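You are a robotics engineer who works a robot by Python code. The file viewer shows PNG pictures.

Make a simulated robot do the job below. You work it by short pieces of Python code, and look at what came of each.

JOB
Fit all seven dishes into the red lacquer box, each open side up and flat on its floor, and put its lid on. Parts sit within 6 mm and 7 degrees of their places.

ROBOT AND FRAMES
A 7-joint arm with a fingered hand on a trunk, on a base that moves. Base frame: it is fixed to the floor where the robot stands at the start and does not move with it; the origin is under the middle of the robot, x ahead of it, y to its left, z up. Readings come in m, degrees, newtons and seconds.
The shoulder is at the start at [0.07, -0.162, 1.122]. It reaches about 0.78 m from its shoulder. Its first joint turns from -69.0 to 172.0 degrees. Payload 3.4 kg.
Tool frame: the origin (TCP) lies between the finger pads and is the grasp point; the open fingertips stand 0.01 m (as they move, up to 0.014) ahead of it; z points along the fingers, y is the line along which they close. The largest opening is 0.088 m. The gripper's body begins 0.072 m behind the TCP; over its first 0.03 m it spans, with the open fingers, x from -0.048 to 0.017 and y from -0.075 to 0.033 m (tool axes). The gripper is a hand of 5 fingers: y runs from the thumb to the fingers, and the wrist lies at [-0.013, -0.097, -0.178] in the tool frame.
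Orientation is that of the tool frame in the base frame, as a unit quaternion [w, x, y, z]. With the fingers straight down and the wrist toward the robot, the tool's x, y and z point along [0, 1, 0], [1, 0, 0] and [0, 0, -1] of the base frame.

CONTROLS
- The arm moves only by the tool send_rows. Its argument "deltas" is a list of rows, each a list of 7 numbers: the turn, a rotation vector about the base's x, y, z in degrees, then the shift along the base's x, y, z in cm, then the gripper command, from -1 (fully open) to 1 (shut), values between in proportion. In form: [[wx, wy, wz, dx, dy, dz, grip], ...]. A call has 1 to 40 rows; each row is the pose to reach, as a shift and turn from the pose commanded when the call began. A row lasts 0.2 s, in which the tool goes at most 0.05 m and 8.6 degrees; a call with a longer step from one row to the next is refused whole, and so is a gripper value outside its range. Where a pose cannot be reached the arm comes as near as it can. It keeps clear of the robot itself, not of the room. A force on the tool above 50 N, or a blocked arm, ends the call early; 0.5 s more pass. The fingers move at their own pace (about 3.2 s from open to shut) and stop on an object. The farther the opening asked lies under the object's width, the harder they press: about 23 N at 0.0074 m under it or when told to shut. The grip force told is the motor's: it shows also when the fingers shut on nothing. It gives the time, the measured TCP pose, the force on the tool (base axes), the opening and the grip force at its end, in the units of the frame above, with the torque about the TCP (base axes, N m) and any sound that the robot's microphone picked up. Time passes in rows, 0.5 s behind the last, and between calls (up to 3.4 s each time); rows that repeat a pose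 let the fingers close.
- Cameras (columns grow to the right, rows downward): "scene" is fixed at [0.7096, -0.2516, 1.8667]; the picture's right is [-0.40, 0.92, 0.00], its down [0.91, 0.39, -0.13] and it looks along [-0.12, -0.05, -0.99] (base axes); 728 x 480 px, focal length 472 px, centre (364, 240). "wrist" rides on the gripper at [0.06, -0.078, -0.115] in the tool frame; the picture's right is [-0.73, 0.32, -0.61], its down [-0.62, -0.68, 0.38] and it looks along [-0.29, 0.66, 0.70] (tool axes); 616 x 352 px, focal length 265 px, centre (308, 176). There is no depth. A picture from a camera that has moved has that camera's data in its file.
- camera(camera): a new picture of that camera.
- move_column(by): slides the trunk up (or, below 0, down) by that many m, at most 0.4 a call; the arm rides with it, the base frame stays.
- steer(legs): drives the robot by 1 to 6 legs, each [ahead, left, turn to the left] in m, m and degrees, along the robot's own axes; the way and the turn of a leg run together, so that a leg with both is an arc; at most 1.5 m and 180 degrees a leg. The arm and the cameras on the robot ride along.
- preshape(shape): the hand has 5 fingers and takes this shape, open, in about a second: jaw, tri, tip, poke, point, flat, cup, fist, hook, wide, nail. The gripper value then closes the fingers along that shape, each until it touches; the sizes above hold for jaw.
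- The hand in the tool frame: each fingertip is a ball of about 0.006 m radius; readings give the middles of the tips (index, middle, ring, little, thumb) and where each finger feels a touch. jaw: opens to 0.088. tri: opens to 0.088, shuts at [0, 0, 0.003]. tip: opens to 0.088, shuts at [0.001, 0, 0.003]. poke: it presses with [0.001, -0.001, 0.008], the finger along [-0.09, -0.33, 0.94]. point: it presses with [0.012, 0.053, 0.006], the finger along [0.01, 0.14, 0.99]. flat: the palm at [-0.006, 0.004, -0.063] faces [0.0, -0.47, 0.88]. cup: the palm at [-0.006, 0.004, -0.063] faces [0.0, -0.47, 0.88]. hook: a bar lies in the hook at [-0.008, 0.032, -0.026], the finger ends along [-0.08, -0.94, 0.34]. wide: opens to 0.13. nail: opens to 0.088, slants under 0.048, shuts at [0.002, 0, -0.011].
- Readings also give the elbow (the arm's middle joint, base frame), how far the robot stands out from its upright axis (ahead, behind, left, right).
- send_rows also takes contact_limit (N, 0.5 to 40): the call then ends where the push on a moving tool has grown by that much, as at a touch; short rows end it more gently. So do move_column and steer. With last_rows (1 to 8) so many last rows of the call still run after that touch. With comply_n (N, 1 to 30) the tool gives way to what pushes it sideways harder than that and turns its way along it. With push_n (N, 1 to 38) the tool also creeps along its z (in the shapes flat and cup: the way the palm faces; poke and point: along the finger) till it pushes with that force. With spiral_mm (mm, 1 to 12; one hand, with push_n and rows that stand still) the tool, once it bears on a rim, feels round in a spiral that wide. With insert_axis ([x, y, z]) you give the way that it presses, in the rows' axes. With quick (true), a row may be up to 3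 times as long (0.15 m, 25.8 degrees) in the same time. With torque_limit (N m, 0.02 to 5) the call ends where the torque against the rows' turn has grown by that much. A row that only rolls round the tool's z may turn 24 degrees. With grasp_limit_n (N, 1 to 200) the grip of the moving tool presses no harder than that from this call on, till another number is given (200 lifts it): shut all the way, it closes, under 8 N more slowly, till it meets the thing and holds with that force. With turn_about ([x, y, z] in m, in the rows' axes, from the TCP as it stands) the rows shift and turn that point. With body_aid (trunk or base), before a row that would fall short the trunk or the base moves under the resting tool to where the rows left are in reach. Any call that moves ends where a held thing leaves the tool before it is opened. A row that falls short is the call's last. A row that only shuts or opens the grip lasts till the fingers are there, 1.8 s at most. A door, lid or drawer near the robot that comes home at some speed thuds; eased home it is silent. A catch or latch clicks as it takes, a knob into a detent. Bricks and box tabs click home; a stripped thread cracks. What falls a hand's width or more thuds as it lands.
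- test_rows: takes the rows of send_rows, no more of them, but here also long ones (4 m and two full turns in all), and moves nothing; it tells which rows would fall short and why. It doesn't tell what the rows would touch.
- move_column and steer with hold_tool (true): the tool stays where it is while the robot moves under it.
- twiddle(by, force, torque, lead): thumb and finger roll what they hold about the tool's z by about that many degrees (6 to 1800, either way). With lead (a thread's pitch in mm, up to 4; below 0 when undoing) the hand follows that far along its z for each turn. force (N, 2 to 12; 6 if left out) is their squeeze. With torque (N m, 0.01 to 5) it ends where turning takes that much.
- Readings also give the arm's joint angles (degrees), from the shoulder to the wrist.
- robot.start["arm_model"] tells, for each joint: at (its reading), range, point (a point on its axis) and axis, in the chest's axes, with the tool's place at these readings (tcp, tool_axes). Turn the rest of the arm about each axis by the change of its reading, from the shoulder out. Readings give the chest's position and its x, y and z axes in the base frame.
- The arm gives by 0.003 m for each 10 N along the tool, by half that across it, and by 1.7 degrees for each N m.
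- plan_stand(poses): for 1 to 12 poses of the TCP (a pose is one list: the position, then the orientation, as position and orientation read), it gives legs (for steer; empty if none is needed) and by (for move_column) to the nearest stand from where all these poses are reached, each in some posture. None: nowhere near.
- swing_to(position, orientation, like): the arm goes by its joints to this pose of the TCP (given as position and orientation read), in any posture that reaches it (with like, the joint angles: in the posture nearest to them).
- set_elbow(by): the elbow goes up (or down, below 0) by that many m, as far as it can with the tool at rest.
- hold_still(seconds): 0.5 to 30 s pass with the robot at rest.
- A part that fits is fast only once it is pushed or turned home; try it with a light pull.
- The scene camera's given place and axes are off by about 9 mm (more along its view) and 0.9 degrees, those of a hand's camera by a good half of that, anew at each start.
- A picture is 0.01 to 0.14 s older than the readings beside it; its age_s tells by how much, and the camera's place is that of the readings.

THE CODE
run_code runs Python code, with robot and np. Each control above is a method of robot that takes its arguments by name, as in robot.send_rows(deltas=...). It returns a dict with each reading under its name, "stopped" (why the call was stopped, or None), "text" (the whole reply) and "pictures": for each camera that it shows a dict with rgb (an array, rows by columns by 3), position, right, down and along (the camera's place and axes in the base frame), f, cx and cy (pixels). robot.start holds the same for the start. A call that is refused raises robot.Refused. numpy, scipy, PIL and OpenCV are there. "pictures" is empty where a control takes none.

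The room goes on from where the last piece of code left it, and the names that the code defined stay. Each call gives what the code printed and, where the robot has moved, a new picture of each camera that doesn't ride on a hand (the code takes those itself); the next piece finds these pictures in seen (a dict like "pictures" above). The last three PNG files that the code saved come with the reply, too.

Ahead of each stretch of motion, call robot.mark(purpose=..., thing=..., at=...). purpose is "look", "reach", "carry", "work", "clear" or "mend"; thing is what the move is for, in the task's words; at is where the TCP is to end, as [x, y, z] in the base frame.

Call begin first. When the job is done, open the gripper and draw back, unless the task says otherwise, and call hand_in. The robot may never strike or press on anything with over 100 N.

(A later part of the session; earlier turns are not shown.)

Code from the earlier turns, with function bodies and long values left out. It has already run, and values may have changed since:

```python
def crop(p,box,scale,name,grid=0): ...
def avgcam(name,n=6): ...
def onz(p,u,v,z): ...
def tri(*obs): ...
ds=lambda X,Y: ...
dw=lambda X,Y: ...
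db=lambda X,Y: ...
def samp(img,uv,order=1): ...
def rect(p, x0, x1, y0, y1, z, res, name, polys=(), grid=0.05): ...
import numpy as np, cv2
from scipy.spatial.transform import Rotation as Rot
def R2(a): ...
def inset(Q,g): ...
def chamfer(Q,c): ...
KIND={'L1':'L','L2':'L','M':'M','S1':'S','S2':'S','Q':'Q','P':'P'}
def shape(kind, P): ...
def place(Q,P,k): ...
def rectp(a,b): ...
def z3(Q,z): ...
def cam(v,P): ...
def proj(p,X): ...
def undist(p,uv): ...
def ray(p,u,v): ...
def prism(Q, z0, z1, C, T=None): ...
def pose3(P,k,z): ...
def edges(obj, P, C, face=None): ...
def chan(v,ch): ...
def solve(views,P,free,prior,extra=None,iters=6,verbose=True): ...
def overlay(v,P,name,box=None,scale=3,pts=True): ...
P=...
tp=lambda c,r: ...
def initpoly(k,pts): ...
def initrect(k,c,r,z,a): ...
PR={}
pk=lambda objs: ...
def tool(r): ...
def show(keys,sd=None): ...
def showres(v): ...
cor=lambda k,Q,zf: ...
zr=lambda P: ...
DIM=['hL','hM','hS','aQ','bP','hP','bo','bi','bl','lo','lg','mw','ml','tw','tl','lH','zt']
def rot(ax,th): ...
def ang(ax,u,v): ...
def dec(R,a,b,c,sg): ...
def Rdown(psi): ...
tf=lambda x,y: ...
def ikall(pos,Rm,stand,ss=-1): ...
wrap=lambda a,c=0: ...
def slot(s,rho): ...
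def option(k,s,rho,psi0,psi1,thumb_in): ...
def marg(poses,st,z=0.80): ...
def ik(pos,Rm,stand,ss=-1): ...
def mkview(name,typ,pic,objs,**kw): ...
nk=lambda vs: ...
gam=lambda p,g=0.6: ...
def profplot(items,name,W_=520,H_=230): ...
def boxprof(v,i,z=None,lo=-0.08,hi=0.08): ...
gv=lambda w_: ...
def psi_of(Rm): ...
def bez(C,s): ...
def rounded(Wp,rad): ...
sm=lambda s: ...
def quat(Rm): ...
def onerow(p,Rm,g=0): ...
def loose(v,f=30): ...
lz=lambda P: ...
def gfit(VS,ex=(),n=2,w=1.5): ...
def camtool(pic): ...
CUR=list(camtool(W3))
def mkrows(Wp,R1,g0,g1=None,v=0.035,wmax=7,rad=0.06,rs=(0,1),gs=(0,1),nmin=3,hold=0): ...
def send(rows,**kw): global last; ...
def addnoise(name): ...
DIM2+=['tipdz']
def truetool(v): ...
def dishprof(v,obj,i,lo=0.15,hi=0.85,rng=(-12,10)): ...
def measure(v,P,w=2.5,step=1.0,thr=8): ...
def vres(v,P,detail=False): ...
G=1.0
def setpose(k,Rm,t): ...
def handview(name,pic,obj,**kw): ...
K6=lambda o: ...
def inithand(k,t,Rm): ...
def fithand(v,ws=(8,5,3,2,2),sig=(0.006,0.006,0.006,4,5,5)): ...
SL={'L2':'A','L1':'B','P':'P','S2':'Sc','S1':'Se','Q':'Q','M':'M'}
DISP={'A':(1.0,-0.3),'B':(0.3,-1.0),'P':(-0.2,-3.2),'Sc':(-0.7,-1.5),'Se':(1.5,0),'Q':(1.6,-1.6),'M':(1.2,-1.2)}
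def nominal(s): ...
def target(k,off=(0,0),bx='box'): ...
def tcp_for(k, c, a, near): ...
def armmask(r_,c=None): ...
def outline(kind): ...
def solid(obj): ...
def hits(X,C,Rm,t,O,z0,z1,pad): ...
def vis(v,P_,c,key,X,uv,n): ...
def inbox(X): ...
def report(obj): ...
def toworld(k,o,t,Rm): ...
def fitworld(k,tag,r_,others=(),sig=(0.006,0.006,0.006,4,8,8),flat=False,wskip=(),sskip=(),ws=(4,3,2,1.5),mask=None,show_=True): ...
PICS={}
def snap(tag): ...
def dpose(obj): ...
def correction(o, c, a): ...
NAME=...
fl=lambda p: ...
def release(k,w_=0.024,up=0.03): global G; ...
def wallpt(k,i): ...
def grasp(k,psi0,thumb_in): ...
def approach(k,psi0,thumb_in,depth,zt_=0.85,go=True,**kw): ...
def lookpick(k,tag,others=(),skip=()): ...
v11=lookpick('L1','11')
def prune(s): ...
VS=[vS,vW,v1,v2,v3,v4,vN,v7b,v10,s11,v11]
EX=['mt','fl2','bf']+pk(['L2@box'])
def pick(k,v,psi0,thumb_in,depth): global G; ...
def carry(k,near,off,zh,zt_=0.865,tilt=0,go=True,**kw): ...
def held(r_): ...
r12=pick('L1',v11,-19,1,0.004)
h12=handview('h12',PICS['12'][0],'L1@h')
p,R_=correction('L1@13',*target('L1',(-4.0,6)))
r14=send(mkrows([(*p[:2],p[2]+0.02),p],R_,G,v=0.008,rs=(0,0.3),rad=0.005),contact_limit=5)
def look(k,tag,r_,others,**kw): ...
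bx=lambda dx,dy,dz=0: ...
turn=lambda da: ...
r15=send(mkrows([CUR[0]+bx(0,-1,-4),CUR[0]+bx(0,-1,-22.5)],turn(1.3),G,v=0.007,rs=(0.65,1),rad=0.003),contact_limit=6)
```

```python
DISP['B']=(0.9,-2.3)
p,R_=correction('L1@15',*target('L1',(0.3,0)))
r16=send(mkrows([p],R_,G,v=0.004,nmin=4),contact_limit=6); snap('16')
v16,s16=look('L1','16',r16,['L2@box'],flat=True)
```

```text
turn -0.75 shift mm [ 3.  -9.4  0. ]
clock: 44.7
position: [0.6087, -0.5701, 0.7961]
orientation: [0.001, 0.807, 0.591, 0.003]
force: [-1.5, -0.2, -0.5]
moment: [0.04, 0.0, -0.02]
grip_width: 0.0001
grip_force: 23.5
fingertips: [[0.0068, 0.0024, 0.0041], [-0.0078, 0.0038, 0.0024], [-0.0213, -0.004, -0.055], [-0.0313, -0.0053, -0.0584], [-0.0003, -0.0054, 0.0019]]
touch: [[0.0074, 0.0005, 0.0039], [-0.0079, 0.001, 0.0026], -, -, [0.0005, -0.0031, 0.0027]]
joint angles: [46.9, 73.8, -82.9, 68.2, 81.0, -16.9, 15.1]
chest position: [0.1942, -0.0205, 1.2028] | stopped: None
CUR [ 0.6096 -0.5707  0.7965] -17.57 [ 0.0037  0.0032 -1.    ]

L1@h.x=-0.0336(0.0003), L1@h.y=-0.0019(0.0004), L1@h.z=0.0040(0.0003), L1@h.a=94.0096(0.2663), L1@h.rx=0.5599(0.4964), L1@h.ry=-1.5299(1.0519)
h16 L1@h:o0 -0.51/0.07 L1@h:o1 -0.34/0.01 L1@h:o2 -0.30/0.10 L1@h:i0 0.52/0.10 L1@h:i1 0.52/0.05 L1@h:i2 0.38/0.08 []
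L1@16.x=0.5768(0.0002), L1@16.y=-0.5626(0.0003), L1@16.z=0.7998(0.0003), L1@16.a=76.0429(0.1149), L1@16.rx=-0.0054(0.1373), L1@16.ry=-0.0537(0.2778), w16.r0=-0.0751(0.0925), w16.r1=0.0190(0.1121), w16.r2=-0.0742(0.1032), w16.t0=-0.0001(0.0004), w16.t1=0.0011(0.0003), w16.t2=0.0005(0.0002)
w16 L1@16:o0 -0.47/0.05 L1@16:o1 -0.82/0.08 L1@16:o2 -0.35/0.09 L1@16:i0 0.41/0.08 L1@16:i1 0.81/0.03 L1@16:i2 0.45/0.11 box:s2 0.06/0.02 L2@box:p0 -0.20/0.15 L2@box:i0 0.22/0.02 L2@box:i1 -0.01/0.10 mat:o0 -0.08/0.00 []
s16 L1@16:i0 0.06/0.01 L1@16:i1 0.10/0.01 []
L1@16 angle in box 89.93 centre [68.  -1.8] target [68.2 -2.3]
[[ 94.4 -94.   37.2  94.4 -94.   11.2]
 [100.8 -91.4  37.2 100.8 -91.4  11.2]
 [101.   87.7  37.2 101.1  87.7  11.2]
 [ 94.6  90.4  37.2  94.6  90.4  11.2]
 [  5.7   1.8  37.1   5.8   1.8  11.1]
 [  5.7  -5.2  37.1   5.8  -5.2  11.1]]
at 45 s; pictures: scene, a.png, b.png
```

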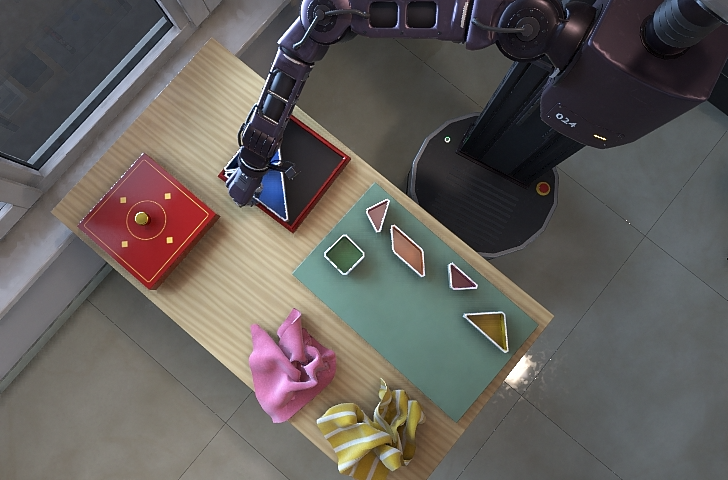

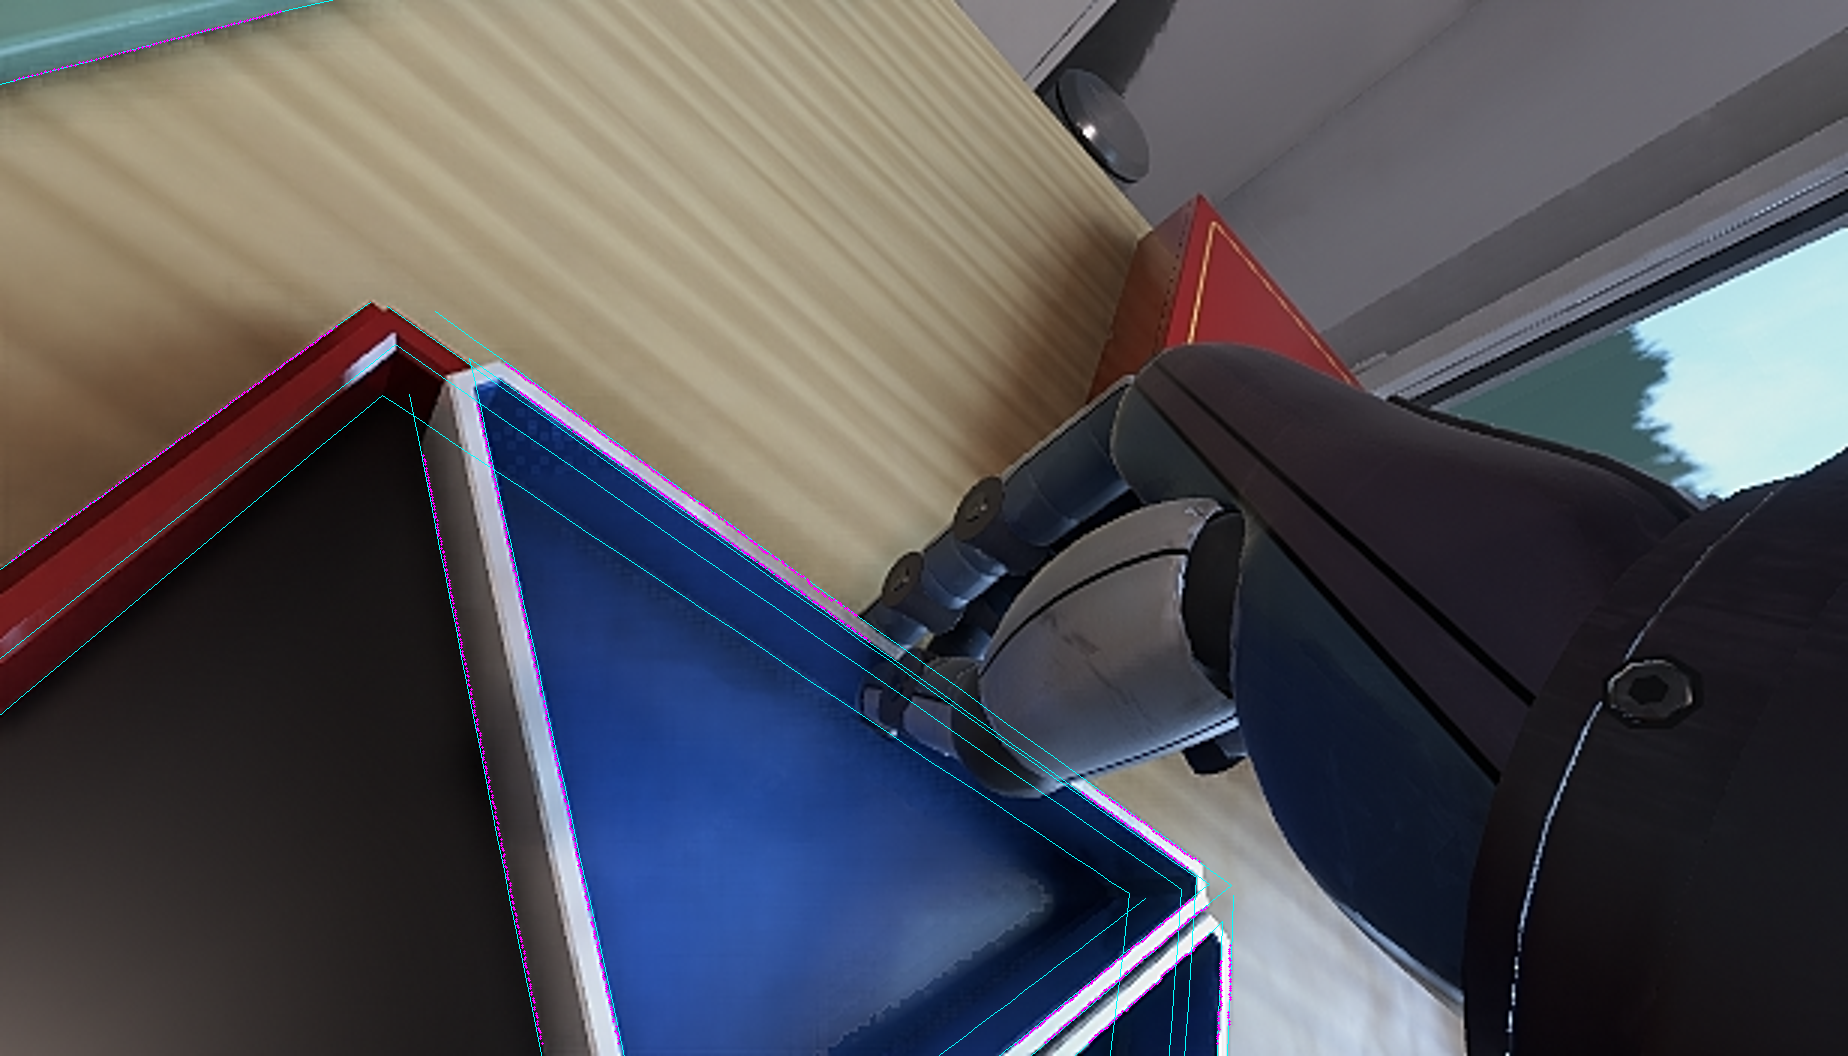

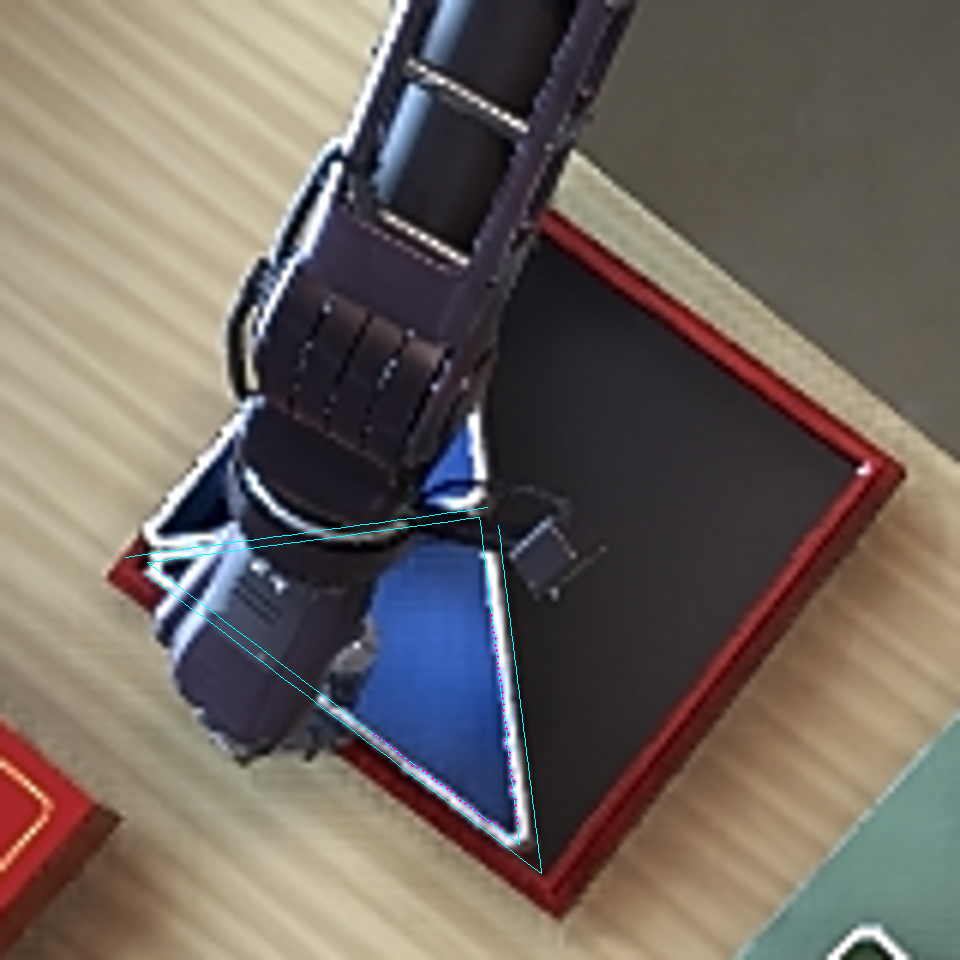

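```python
def settle(k,tag):
    for q in 'xya': P[k+'@box.'+q]=P[k+'@'+tag+'.'+q]
    if k+'@box' not in INB: INB.append(k+'@box')
INB=['L2@box']; settle('L1','16')
def lookbox(tag,r_,name='b.png'):
    s=mkview('s'+tag,'scene',PICS[tag][1],INB+['box'],mask=armmask(r_),vis=vis,skip=['box:f*'])
    keys=pk(INB+['box']); PRx=dict(PR); PRx.update({q:(P[q],1.0 if q.endswith('a') else 0.0015) for q in keys}); b0=[P[q] for q in pk(['box'])]
    for w_ in(2,1.5):
        measure(s,P,w=w_)
        for key in list(s['obs']):
            if '@box:o' in key or '@box:p' in key: del s['obs'][key]
        solve([s],P,keys,PRx,verbose=False)
    print('box moved',[round(P[q]-b,4) for q,b in zip(pk(['box']),b0)]); showres(s)
    for o in INB: print(o,'angle',round(P[o+'.a']-P['box.a'],2),'centre',inbox([P[o+'.x'],P[o+'.y']]).round(1),'off nominal',(inbox([P[o+'.x'],P[o+'.y']])-nominal(SL[o[:-4]])[0]*1000).round(1))
    overlay(s,P,name,(200,80,360,240),6); return s
r17=release('L1'); snap('17')
r18=approach('P',-19,1,0.008)
if r18:
    snap('18'); v18=lookpick('P','18'); s18=lookbox('18',r18)
```

```text
clock: 46.7
position: [0.6099, -0.5716, 0.8263]
orientation: [0.001, 0.807, 0.591, 0.003]
force: [-0.4, -0.2, 0.0]
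moment: [0.02, 0.01, 0.02]
grip_width: 0.025
grip_force: 0.1
fingertips: [[0.0073, 0.0178, 0.0045], [-0.0068, 0.0179, 0.0035], [-0.0205, -0.0066, -0.047], [-0.0309, -0.0059, -0.0536], [-0.0002, -0.0194, 0.0023]]
joint angles: [49.2, 77.5, -81.3, 73.2, 78.4, -21.1, 17.6]
chest position: [0.1942, -0.0204, 1.2028] | stopped: None
CUR [ 0.6093 -0.5703  0.8255] -17.62 [ 0.0019  0.0022 -1.    ]

[ 0.6048 -0.2094] -18.642398173500595 14 every row is in reach
clock: 50.7
position: [0.6044, -0.2105, 0.8218]
orientation: [0.001, 0.812, 0.584, 0.002]
force: [-0.5, 0.4, 1.0]
moment: [0.01, 0.0, 0.0]
grip_width: 0.025
grip_force: 0.1
fingertips: [[0.0073, 0.0178, 0.0045], [-0.0068, 0.0179, 0.0035], [-0.0205, -0.0066, -0.047], [-0.0309, -0.0059, -0.0536], [-0.0002, -0.0194, 0.0023]]
joint angles: [56.4, 50.8, -96.0, 122.2, 15.9, -79.1, 99.6]
chest position: [0.1953, -0.0185, 1.2034] | stopped: None
CUR [ 0.6051 -0.2101  0.8214] -18.63 [ 0.0027 -0.0004 -1.    ]

w18.r0=-0.0529, w18.r1=-0.0556, w18.r2=0.0059, w18.t0=0.0006, w18.t1=-0.0006, w18.t2=0.0003
w18 P:o1 -0.50/0.04 P:o2 -0.30/0.03 P:o3 -0.79/0.01 P:i0 0.10/0.03 P:i1 0.10/0.02 P:i2 0.45/0.04 P:i3 0.40/0.07 mat:o0 0.04/0.02 mat:o1 0.03/0.01 []
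true tool [ 0.6057 -0.2104  0.8216] -18.648354599152803
box moved [np.float64(0.0), np.float64(-0.0002), np.float64(-0.0156)]
s18 L2@box:i0 -0.15/0.00 L2@box:i1 -0.10/0.04 L2@box:i2 -0.10/0.06 L1@box:i0 -0.11/0.01 L1@box:i1 -0.07/0.02 L1@box:i2 -0.08/0.00 box:o1 -0.17/0.02 box:o2 -0.18/0.37 box:s0 -0.09/0.01 box:s3 0.05/0.01 box:l1 0.93/0.32 box:l2 0.05/0.04 box:i2 0.01/0.07 box:i3 -0.04/0.04 []
L2@box angle -0.01 centre [  0.8 -68.2] off nominal [ 0.8 -0.9]
L1@box angle 90.09 centre [67.8 -1.3] off nominal [ 0.5 -1.3]
at 51 s; pictures: scene, a.png, b.png
```

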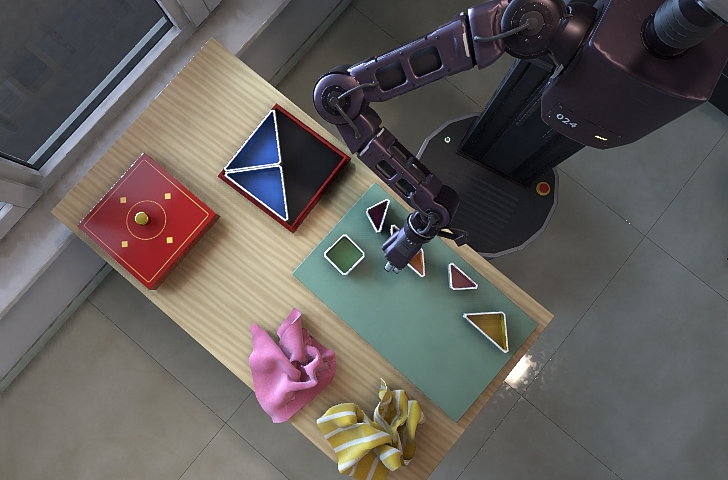

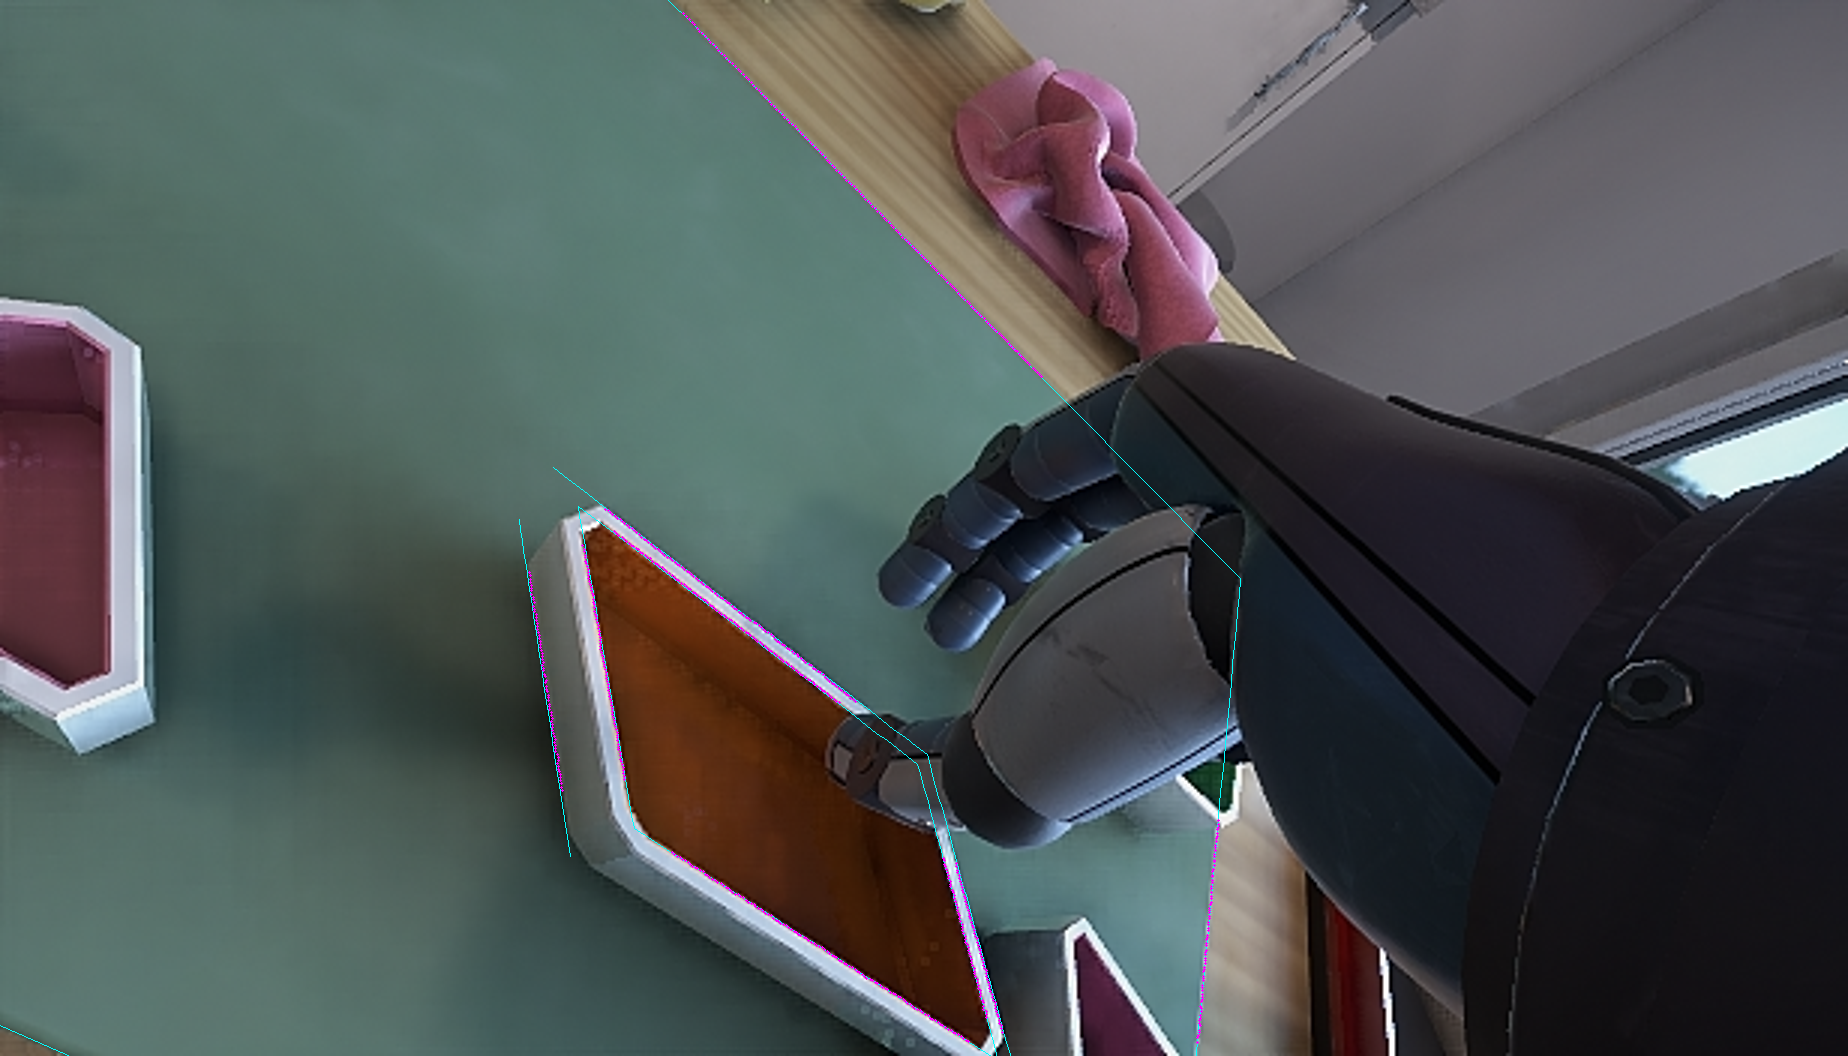

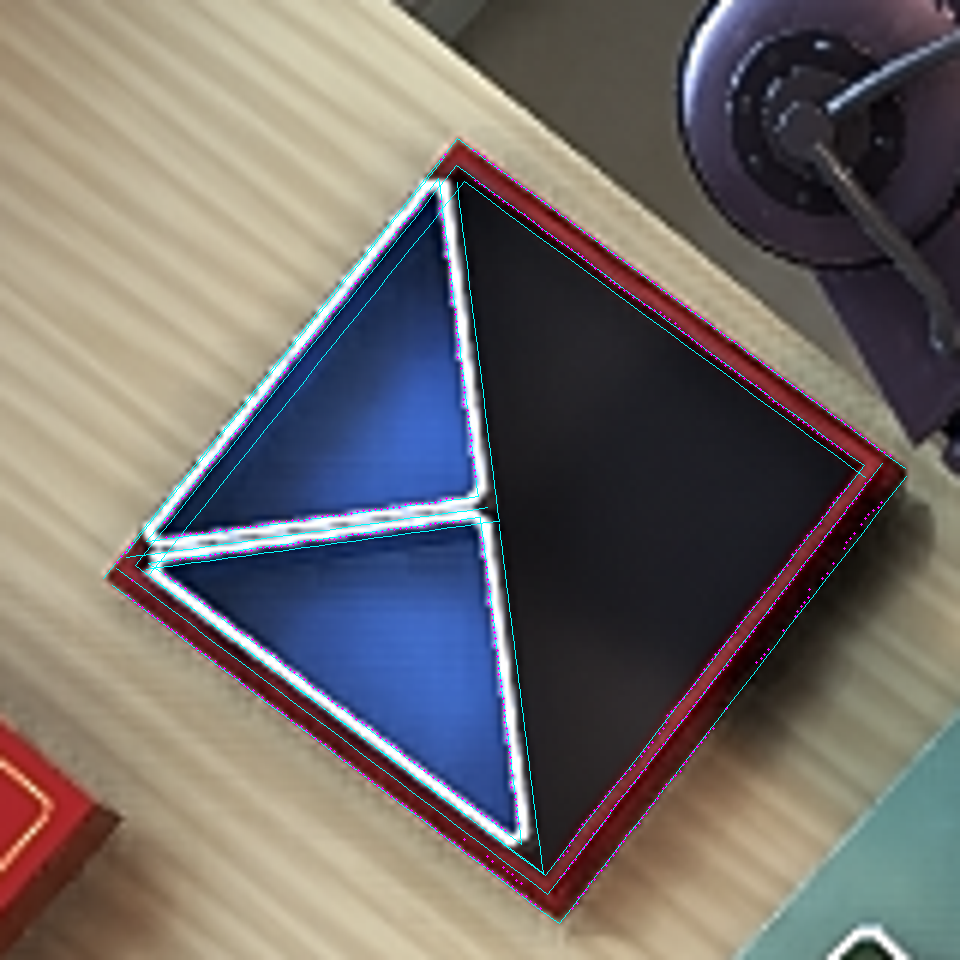

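```python
VS.append(v18); DIM2.append('wall'); PR['wall']=(0.0037,0.0001)
sd=gfit(VS,EX,n=2,w=2); show(DIM+DIM2+EX)
ALONG={'P':0.010}
def wallpt(k,i):
    Q=shape(KIND[k],P); a,b=Q[i],Q[(i+1)%len(Q)]; e=(b-a)/np.linalg.norm(b-a); n=np.array([e[1],-e[0]])
    return n*(a@n-P['wall']/2),np.degrees(np.arctan2(n[1],n[0]))
def grasp(k,psi0,thumb_in):
    for i in range(len(shape(KIND[k],P))):
        g,n=wallpt(k,i); ps=wrap(n+P[k+'.a']+(0 if thumb_in else 180),psi0)
        if abs(ps-psi0)<10: return np.array([P[k+'.x'],P[k+'.y']])+R2(P[k+'.a'])@g+R2(ps)@[0.001,ALONG.get(k,0)],ps
s18=lookbox('18',r18)
r19=pick('P',v18,-19,1,0.007); snap('19')
h19=handview('h19',PICS['19'][0],'P@h'); fithand(h19,sig=(0.004,0.004,0.004,3,1,1))
if held(r19):
    r20=carry('P',-14,(4,11),0.832,zt_=0.85)
    if r20: snap('20'); v20,s20=look('P','20',r20,INB)
```

```text
cost 257.0
cost 255.7
hL=0.0988, hM=0.0694, hS=0.0483, aQ=0.0691, bP=0.0981, hP=0.0487, bo=0.2247, bi=0.2020, bl=0.2124, lo=0.2253, lg=0.2020, mw=0.2898, ml=0.5007, tw=0.5707, tl=1.0612, lH=0.0354, zt=0.7628, H=0.0258, bH=0.0225, bS=0.0109, floor=0.0063, mat=0.0115, scene.bw=0.0824, wrist.bw=0.0017, scene.bb=-0.0293, wrist.bb=-0.0365, tipdz=-0.0004, wall=0.0033, mt=0.0059, fl2=0.0113, bf=0.2018, L2@box.x=0.4955, L2@box.y=-0.6110, L2@box.a=-13.8816
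box moved [np.float64(-0.0), np.float64(-0.0002), np.float64(0.0017)]
s18 L2@box:i0 -0.16/0.00 L2@box:i1 -0.10/0.03 L2@box:i2 -0.11/0.06 L1@box:i0 -0.12/0.01 L1@box:i1 -0.08/0.02 L1@box:i2 -0.08/0.01 box:o1 -0.17/0.01 box:o2 -0.17/0.36 box:s0 -0.07/0.00 box:s3 0.04/0.00 box:l1 1.10/0.05 box:l2 0.06/0.05 box:i2 0.01/0.06 box:i3 -0.05/0.04 []
L2@box angle -0.02 centre [  0.7 -68.2] off nominal [ 0.7 -1. ]
L1@box angle 90.08 centre [67.8 -1.3] off nominal [ 0.6 -1.3]
clock: 54.0
position: [0.606, -0.2, 0.7917]
orientation: [0.0, 0.812, 0.583, -0.001]
force: [0.4, -0.9, -0.1]
moment: [-0.03, 0.0, 0.0]
grip_width: 0.0002
grip_force: 23.0
fingertips: [[0.0077, 0.0029, 0.0043], [-0.007, 0.0041, 0.0033], [-0.0211, -0.0066, -0.0503], [-0.0299, -0.0073, -0.0549], [0.0, -0.007, 0.0021]]
touch: [[0.0083, 0.0001, 0.0031], [-0.0072, 0.0005, 0.0033], -, -, [-0.0002, -0.0025, 0.0026]]
joint angles: [53.2, 47.1, -96.5, 117.0, 13.1, -77.8, 100.7]
chest position: [0.1954, -0.0185, 1.2034] | stopped: None
CUR [ 0.6066 -0.2017  0.793 ] -18.68 [-0.0039 -0.0022 -1.    ]

P@h.x=-0.0244(0.0002), P@h.y=-0.0108(0.0003), P@h.z=0.0082(0.0004), P@h.a=-85.9979(0.1402), P@h.rx=0.3847(0.2666), P@h.ry=0.2745(0.2558)
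h19 P@h:o0 -0.43/0.02 P@h:o2 -0.58/0.07 P@h:o3 -0.04/0.02 P@h:p1 -0.33/0.03 P@h:i0 0.56/0.05 P@h:i1 0.40/0.00 P@h:i2 0.58/0.07 P@h:i3 0.12/0.05 []
[ 0.4635 -0.5418] -17.882777757565563 16 every row is in reach
clock: 57.5
position: [0.4627, -0.5406, 0.8323]
orientation: [0.0, 0.809, 0.588, 0.002]
force: [0.0, 0.3, -0.6]
moment: [0.05, -0.05, -0.01]
grip_width: 0.0002
grip_force: 23.0
fingertips: [[0.0075, 0.0019, 0.004], [-0.0069, 0.0034, 0.0031], [-0.0207, -0.0038, -0.055], [-0.0303, -0.0054, -0.059], [0.0, -0.007, 0.0021]]
touch: [[0.0072, -0.001, 0.0046], [-0.0084, -0.0001, 0.0029], -, -, [-0.0002, -0.0039, 0.0021]]
joint angles: [56.4, 99.9, -105.7, 102.4, 20.8, -11.6, 76.8]
chest position: [0.1936, -0.0213, 1.2012] | stopped: None
CUR [ 0.4643 -0.54    0.8331] -18.11 [ 0.0016  0.0034 -1.    ]

P@h.x=-0.0248(0.0002), P@h.y=-0.0099(0.0003), P@h.z=0.0080(0.0004), P@h.a=-88.9013(0.1620), P@h.rx=0.8246(0.2851), P@h.ry=1.3192(0.2689)
h20 P@h:o0 -0.47/0.03 P@h:o2 -0.42/0.06 P@h:o3 -0.01/0.01 P@h:p1 -0.39/0.05 P@h:i0 0.66/0.08 P@h:i1 0.37/0.04 P@h:i2 0.56/0.04 P@h:i3 0.02/0.04 []
P@20.x=0.4365(0.0002), P@20.y=-0.5436(0.0003), P@20.z=0.8419(0.0003), P@20.a=-106.8174(0.1525), P@20.rx=1.4371(0.2861), P@20.ry=0.9270(0.2522), w20.r0=0.0305(0.0474), w20.r1=-0.0040(0.0687), w20.r2=-0.1454(0.0379), w20.t0=0.0018(0.0003), w20.t1=0.0014(0.0002), w20.t2=-0.0003(0.0002)
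w20 P@20:o0 -0.57/0.06 P@20:o2 -0.42/0.05 P@20:o3 -0.01/0.01 P@20:p1 -0.38/0.05 P@20:i0 0.58/0.07 P@20:i1 0.36/0.05 P@20:i2 0.58/0.03 P@20:i3 0.13/0.05 box:o3 -1.08/0.04 box:s2 0.18/0.03 box:l3 0.13/0.02 L2@box:p0 -0.21/0.12 L2@box:i0 0.28/0.05 L1@box:o1 1.01/0.03 L1@box:p0 -0.09/0.01 L1@box:i0 0.10/0.04 L1@box:i1 -0.19/0.00 L1@box:i2 0.29/0.11 mat:o0 -0.05/0.02 []
s20 P@20:i2 -0.08/0.05 P@20:i3 -0.08/0.04 []
P@20 angle in box -92.94 centre [-72.7 -16.8] target [-76.1 -28.5]
[[ -93.    11.7   80.1  -93.5   12.2   54.3]
 [ -96.     5.4   80.   -96.5    5.9   54.2]
 [-100.3  -79.7   78.4 -100.9  -79.2   52.6]
 [ -94.   -82.7   78.2  -94.6  -82.2   52.4]
 [ -52.5  -45.2   78.1  -53.   -44.7   52.2]
 [ -49.5  -38.9   78.1  -50.   -38.4   52.3]
 [ -45.1   46.2   79.8  -45.7   46.7   53.9]
 [ -51.4   49.2   80.   -52.    49.7   54.1]]
at 58 s; pictures: scene, a.png, b.png
```

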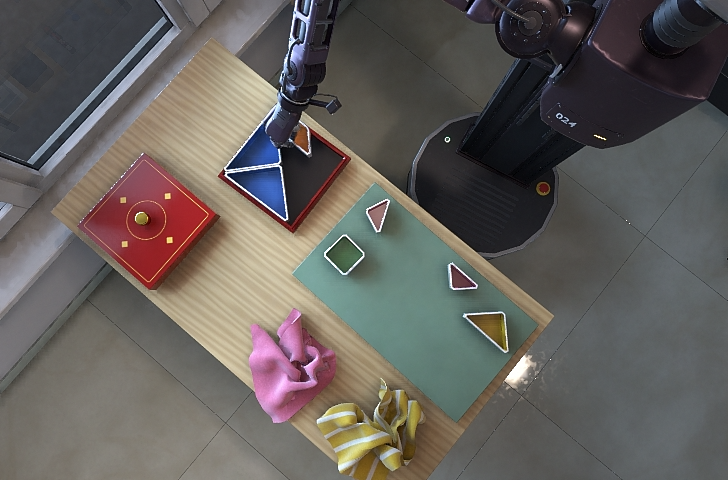

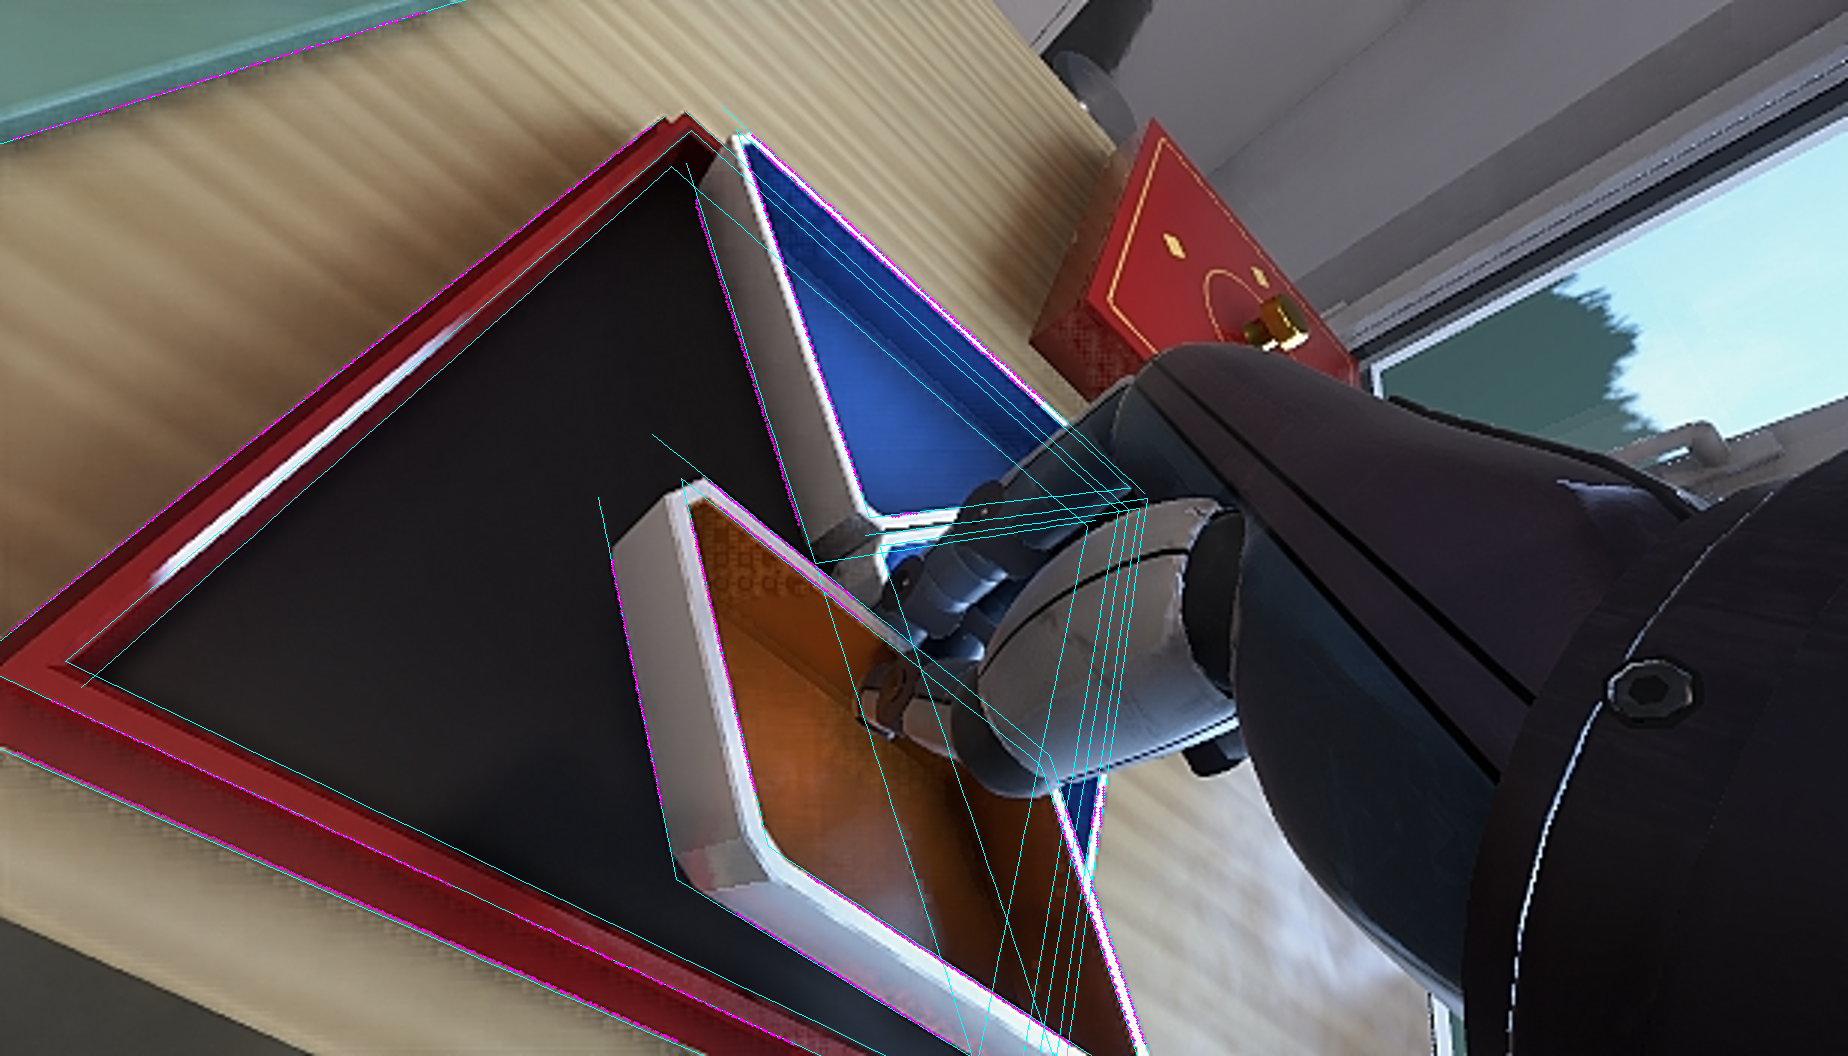

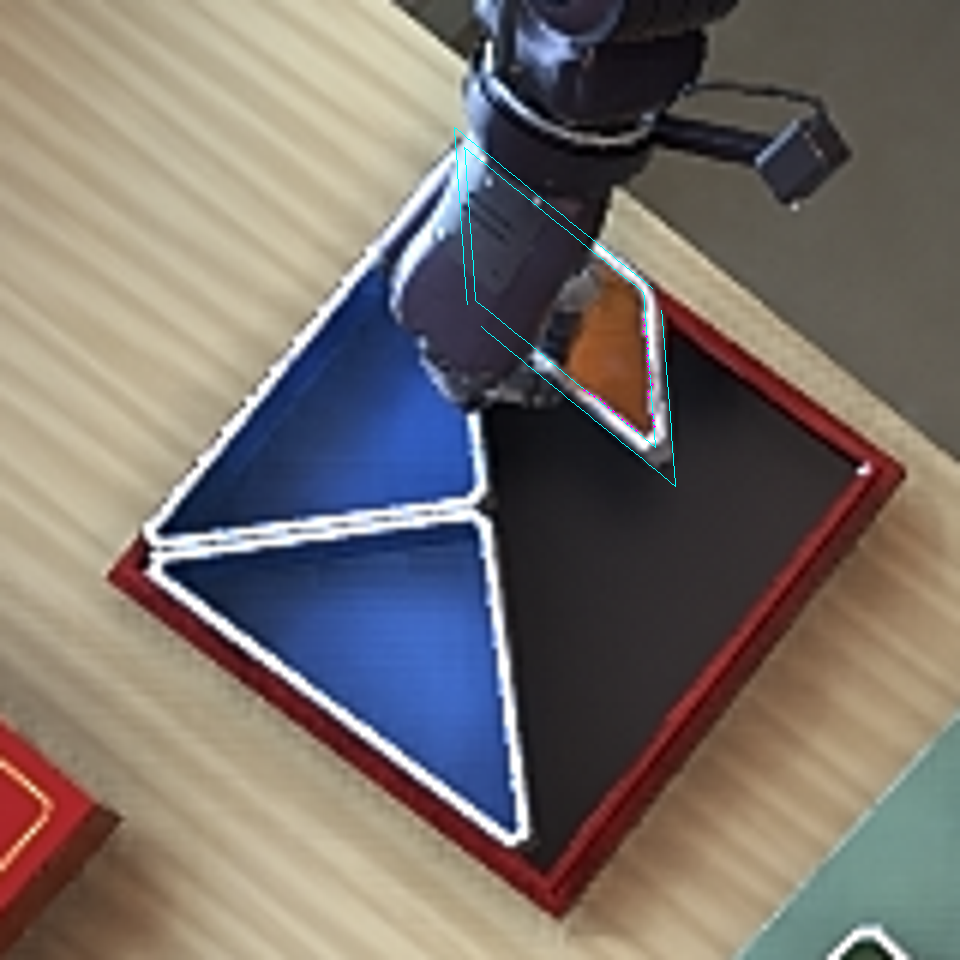

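```python
def zgap(o):
    Rd,td=dpose(o); d=CUR[0][:2]-td[:2]; n=Rd[:,2]
    return td[2]-(n[:2]@d)/n[2]-(P['zt']+P['fl2']+P['H'])
def putin(k,tag,off,fin=(0,0),extra=0.0005,lim=6):
    o=k+'@'+tag; p,R_=correction(o,*target(k,off)); p2,_=correction(o,*target(k,fin)); dz=zgap(o)+extra; print('down',dz)
    z=np.array([0,0,1.]); Wp=[p-z*min(0.007,dz/4),p-z*(dz-0.0015),p2-z*dz]
    rows=mkrows(Wp,R_,G,v=0.007,rs=(0,0.2),rad=0.004)
    t_=robot.test_rows(deltas=rows)['text'].split('\n')[0]; print(t_)
    if t_.startswith('every'): return send(rows,contact_limit=lim)
DISP['P']=(-0.6,-3.3)
r21=putin('P','20',(3.5,9),(-0.2,0)); snap('21'); v21,s21=look('P','21',r21,INB)
```

```text
turn 2.94 shift mm [-1.  -1.5  0. ]
turn 2.94 shift mm [-6.7 -9.4  0. ]
down 0.042080853074017155
every row is in reach
clock: 60.4
position: [0.4609, -0.5438, 0.7917]
orientation: [0.0, 0.794, 0.607, 0.002]
force: [-0.1, -1.6, 2.1]
moment: [-0.01, -0.01, 0.0]
grip_width: 0.0002
grip_force: 22.7
fingertips: [[0.0075, 0.0019, 0.004], [-0.0084, 0.003, 0.0032], [-0.0207, -0.0038, -0.055], [-0.0303, -0.0054, -0.059], [0.0, -0.007, 0.0021]]
touch: [[0.0073, -0.0004, 0.0036], [-0.0079, -0.0006, 0.0035], -, -, [-0.0004, -0.0039, 0.0018]]
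joint angles: [84.4, 95.5, -138.0, 94.6, -5.2, -7.1, 99.4]
chest position: [0.1932, -0.0209, 1.2012]
stopped in row 11: the force on the tool changed by as much as was asked; the commanded pose now lies on the row's line, as far along as the tool got | stopped: stopped in row 11: the force on the tool changed by as much as was asked; the commanded pose now lies on the row's line, as far along as the tool got
CUR [ 0.4618 -0.5454  0.7927] -15.36 [ 0.003   0.0025 -1.    ]

P@h.x=-0.0248(0.0002), P@h.y=-0.0097(0.0003), P@h.z=0.0084(0.0004), P@h.a=-89.3309(0.1948), P@h.rx=-0.5511(0.3100), P@h.ry=1.7536(0.2658)
h21 P@h:o0 -0.36/0.51 P@h:o2 -0.43/0.04 P@h:o3 -0.09/0.06 P@h:p1 -0.33/0.01 P@h:i0 0.62/0.08 P@h:i1 0.39/0.02 P@h:i2 0.58/0.04 P@h:i3 0.19/0.01 []
P@21.x=0.4338(0.0002), P@21.y=-0.5481(0.0003), P@21.z=0.8007(0.0003), P@21.a=-104.5337(0.1786), P@21.rx=0.4064(0.2972), P@21.ry=1.6659(0.2761), w21.r0=-0.0139(0.0405), w21.r1=-0.0487(0.0693), w21.r2=0.0163(0.0348), w21.t0=-0.0005(0.0003), w21.t1=0.0011(0.0002), w21.t2=-0.0003(0.0002)
w21 P@21:o2 -0.34/0.04 P@21:o3 -0.24/0.01 P@21:p1 -0.34/0.02 P@21:i0 0.27/0.03 P@21:i1 0.36/0.03 P@21:i2 0.69/0.03 P@21:i3 0.35/0.03 box:o3 0.58/0.09 box:s2 0.03/0.01 box:l3 -0.57/0.08 L2@box:p0 -0.40/0.02 L2@box:i0 0.11/0.04 L2@box:i2 -0.14/0.01 L1@box:p0 -0.12/0.02 L1@box:i0 0.06/0.09 L1@box:i1 -0.25/0.02 []
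s21 P@21:i2 0.03/0.09 P@21:i3 -0.04/0.01 []
P@21 angle in box -90.65 centre [-74.2 -21.8] target [-76.5 -28.6]
[[ -95.6    5.8   38.5  -96.4    5.8   12.7]
 [ -98.3   -0.6   38.6  -99.1   -0.6   12.7]
 [ -99.3  -85.8   38.6 -100.1  -85.8   12.8]
 [ -92.9  -88.6   38.4  -93.6  -88.6   12.6]
 [ -52.9  -49.4   37.2  -53.6  -49.4   11.4]
 [ -50.1  -43.    37.1  -50.9  -43.    11.3]
 [ -49.2   42.2   37.1  -49.9   42.2   11.3]
 [ -55.6   45.    37.3  -56.4   45.    11.5]]
at 60 s; pictures: scene, a.png, b.png
```

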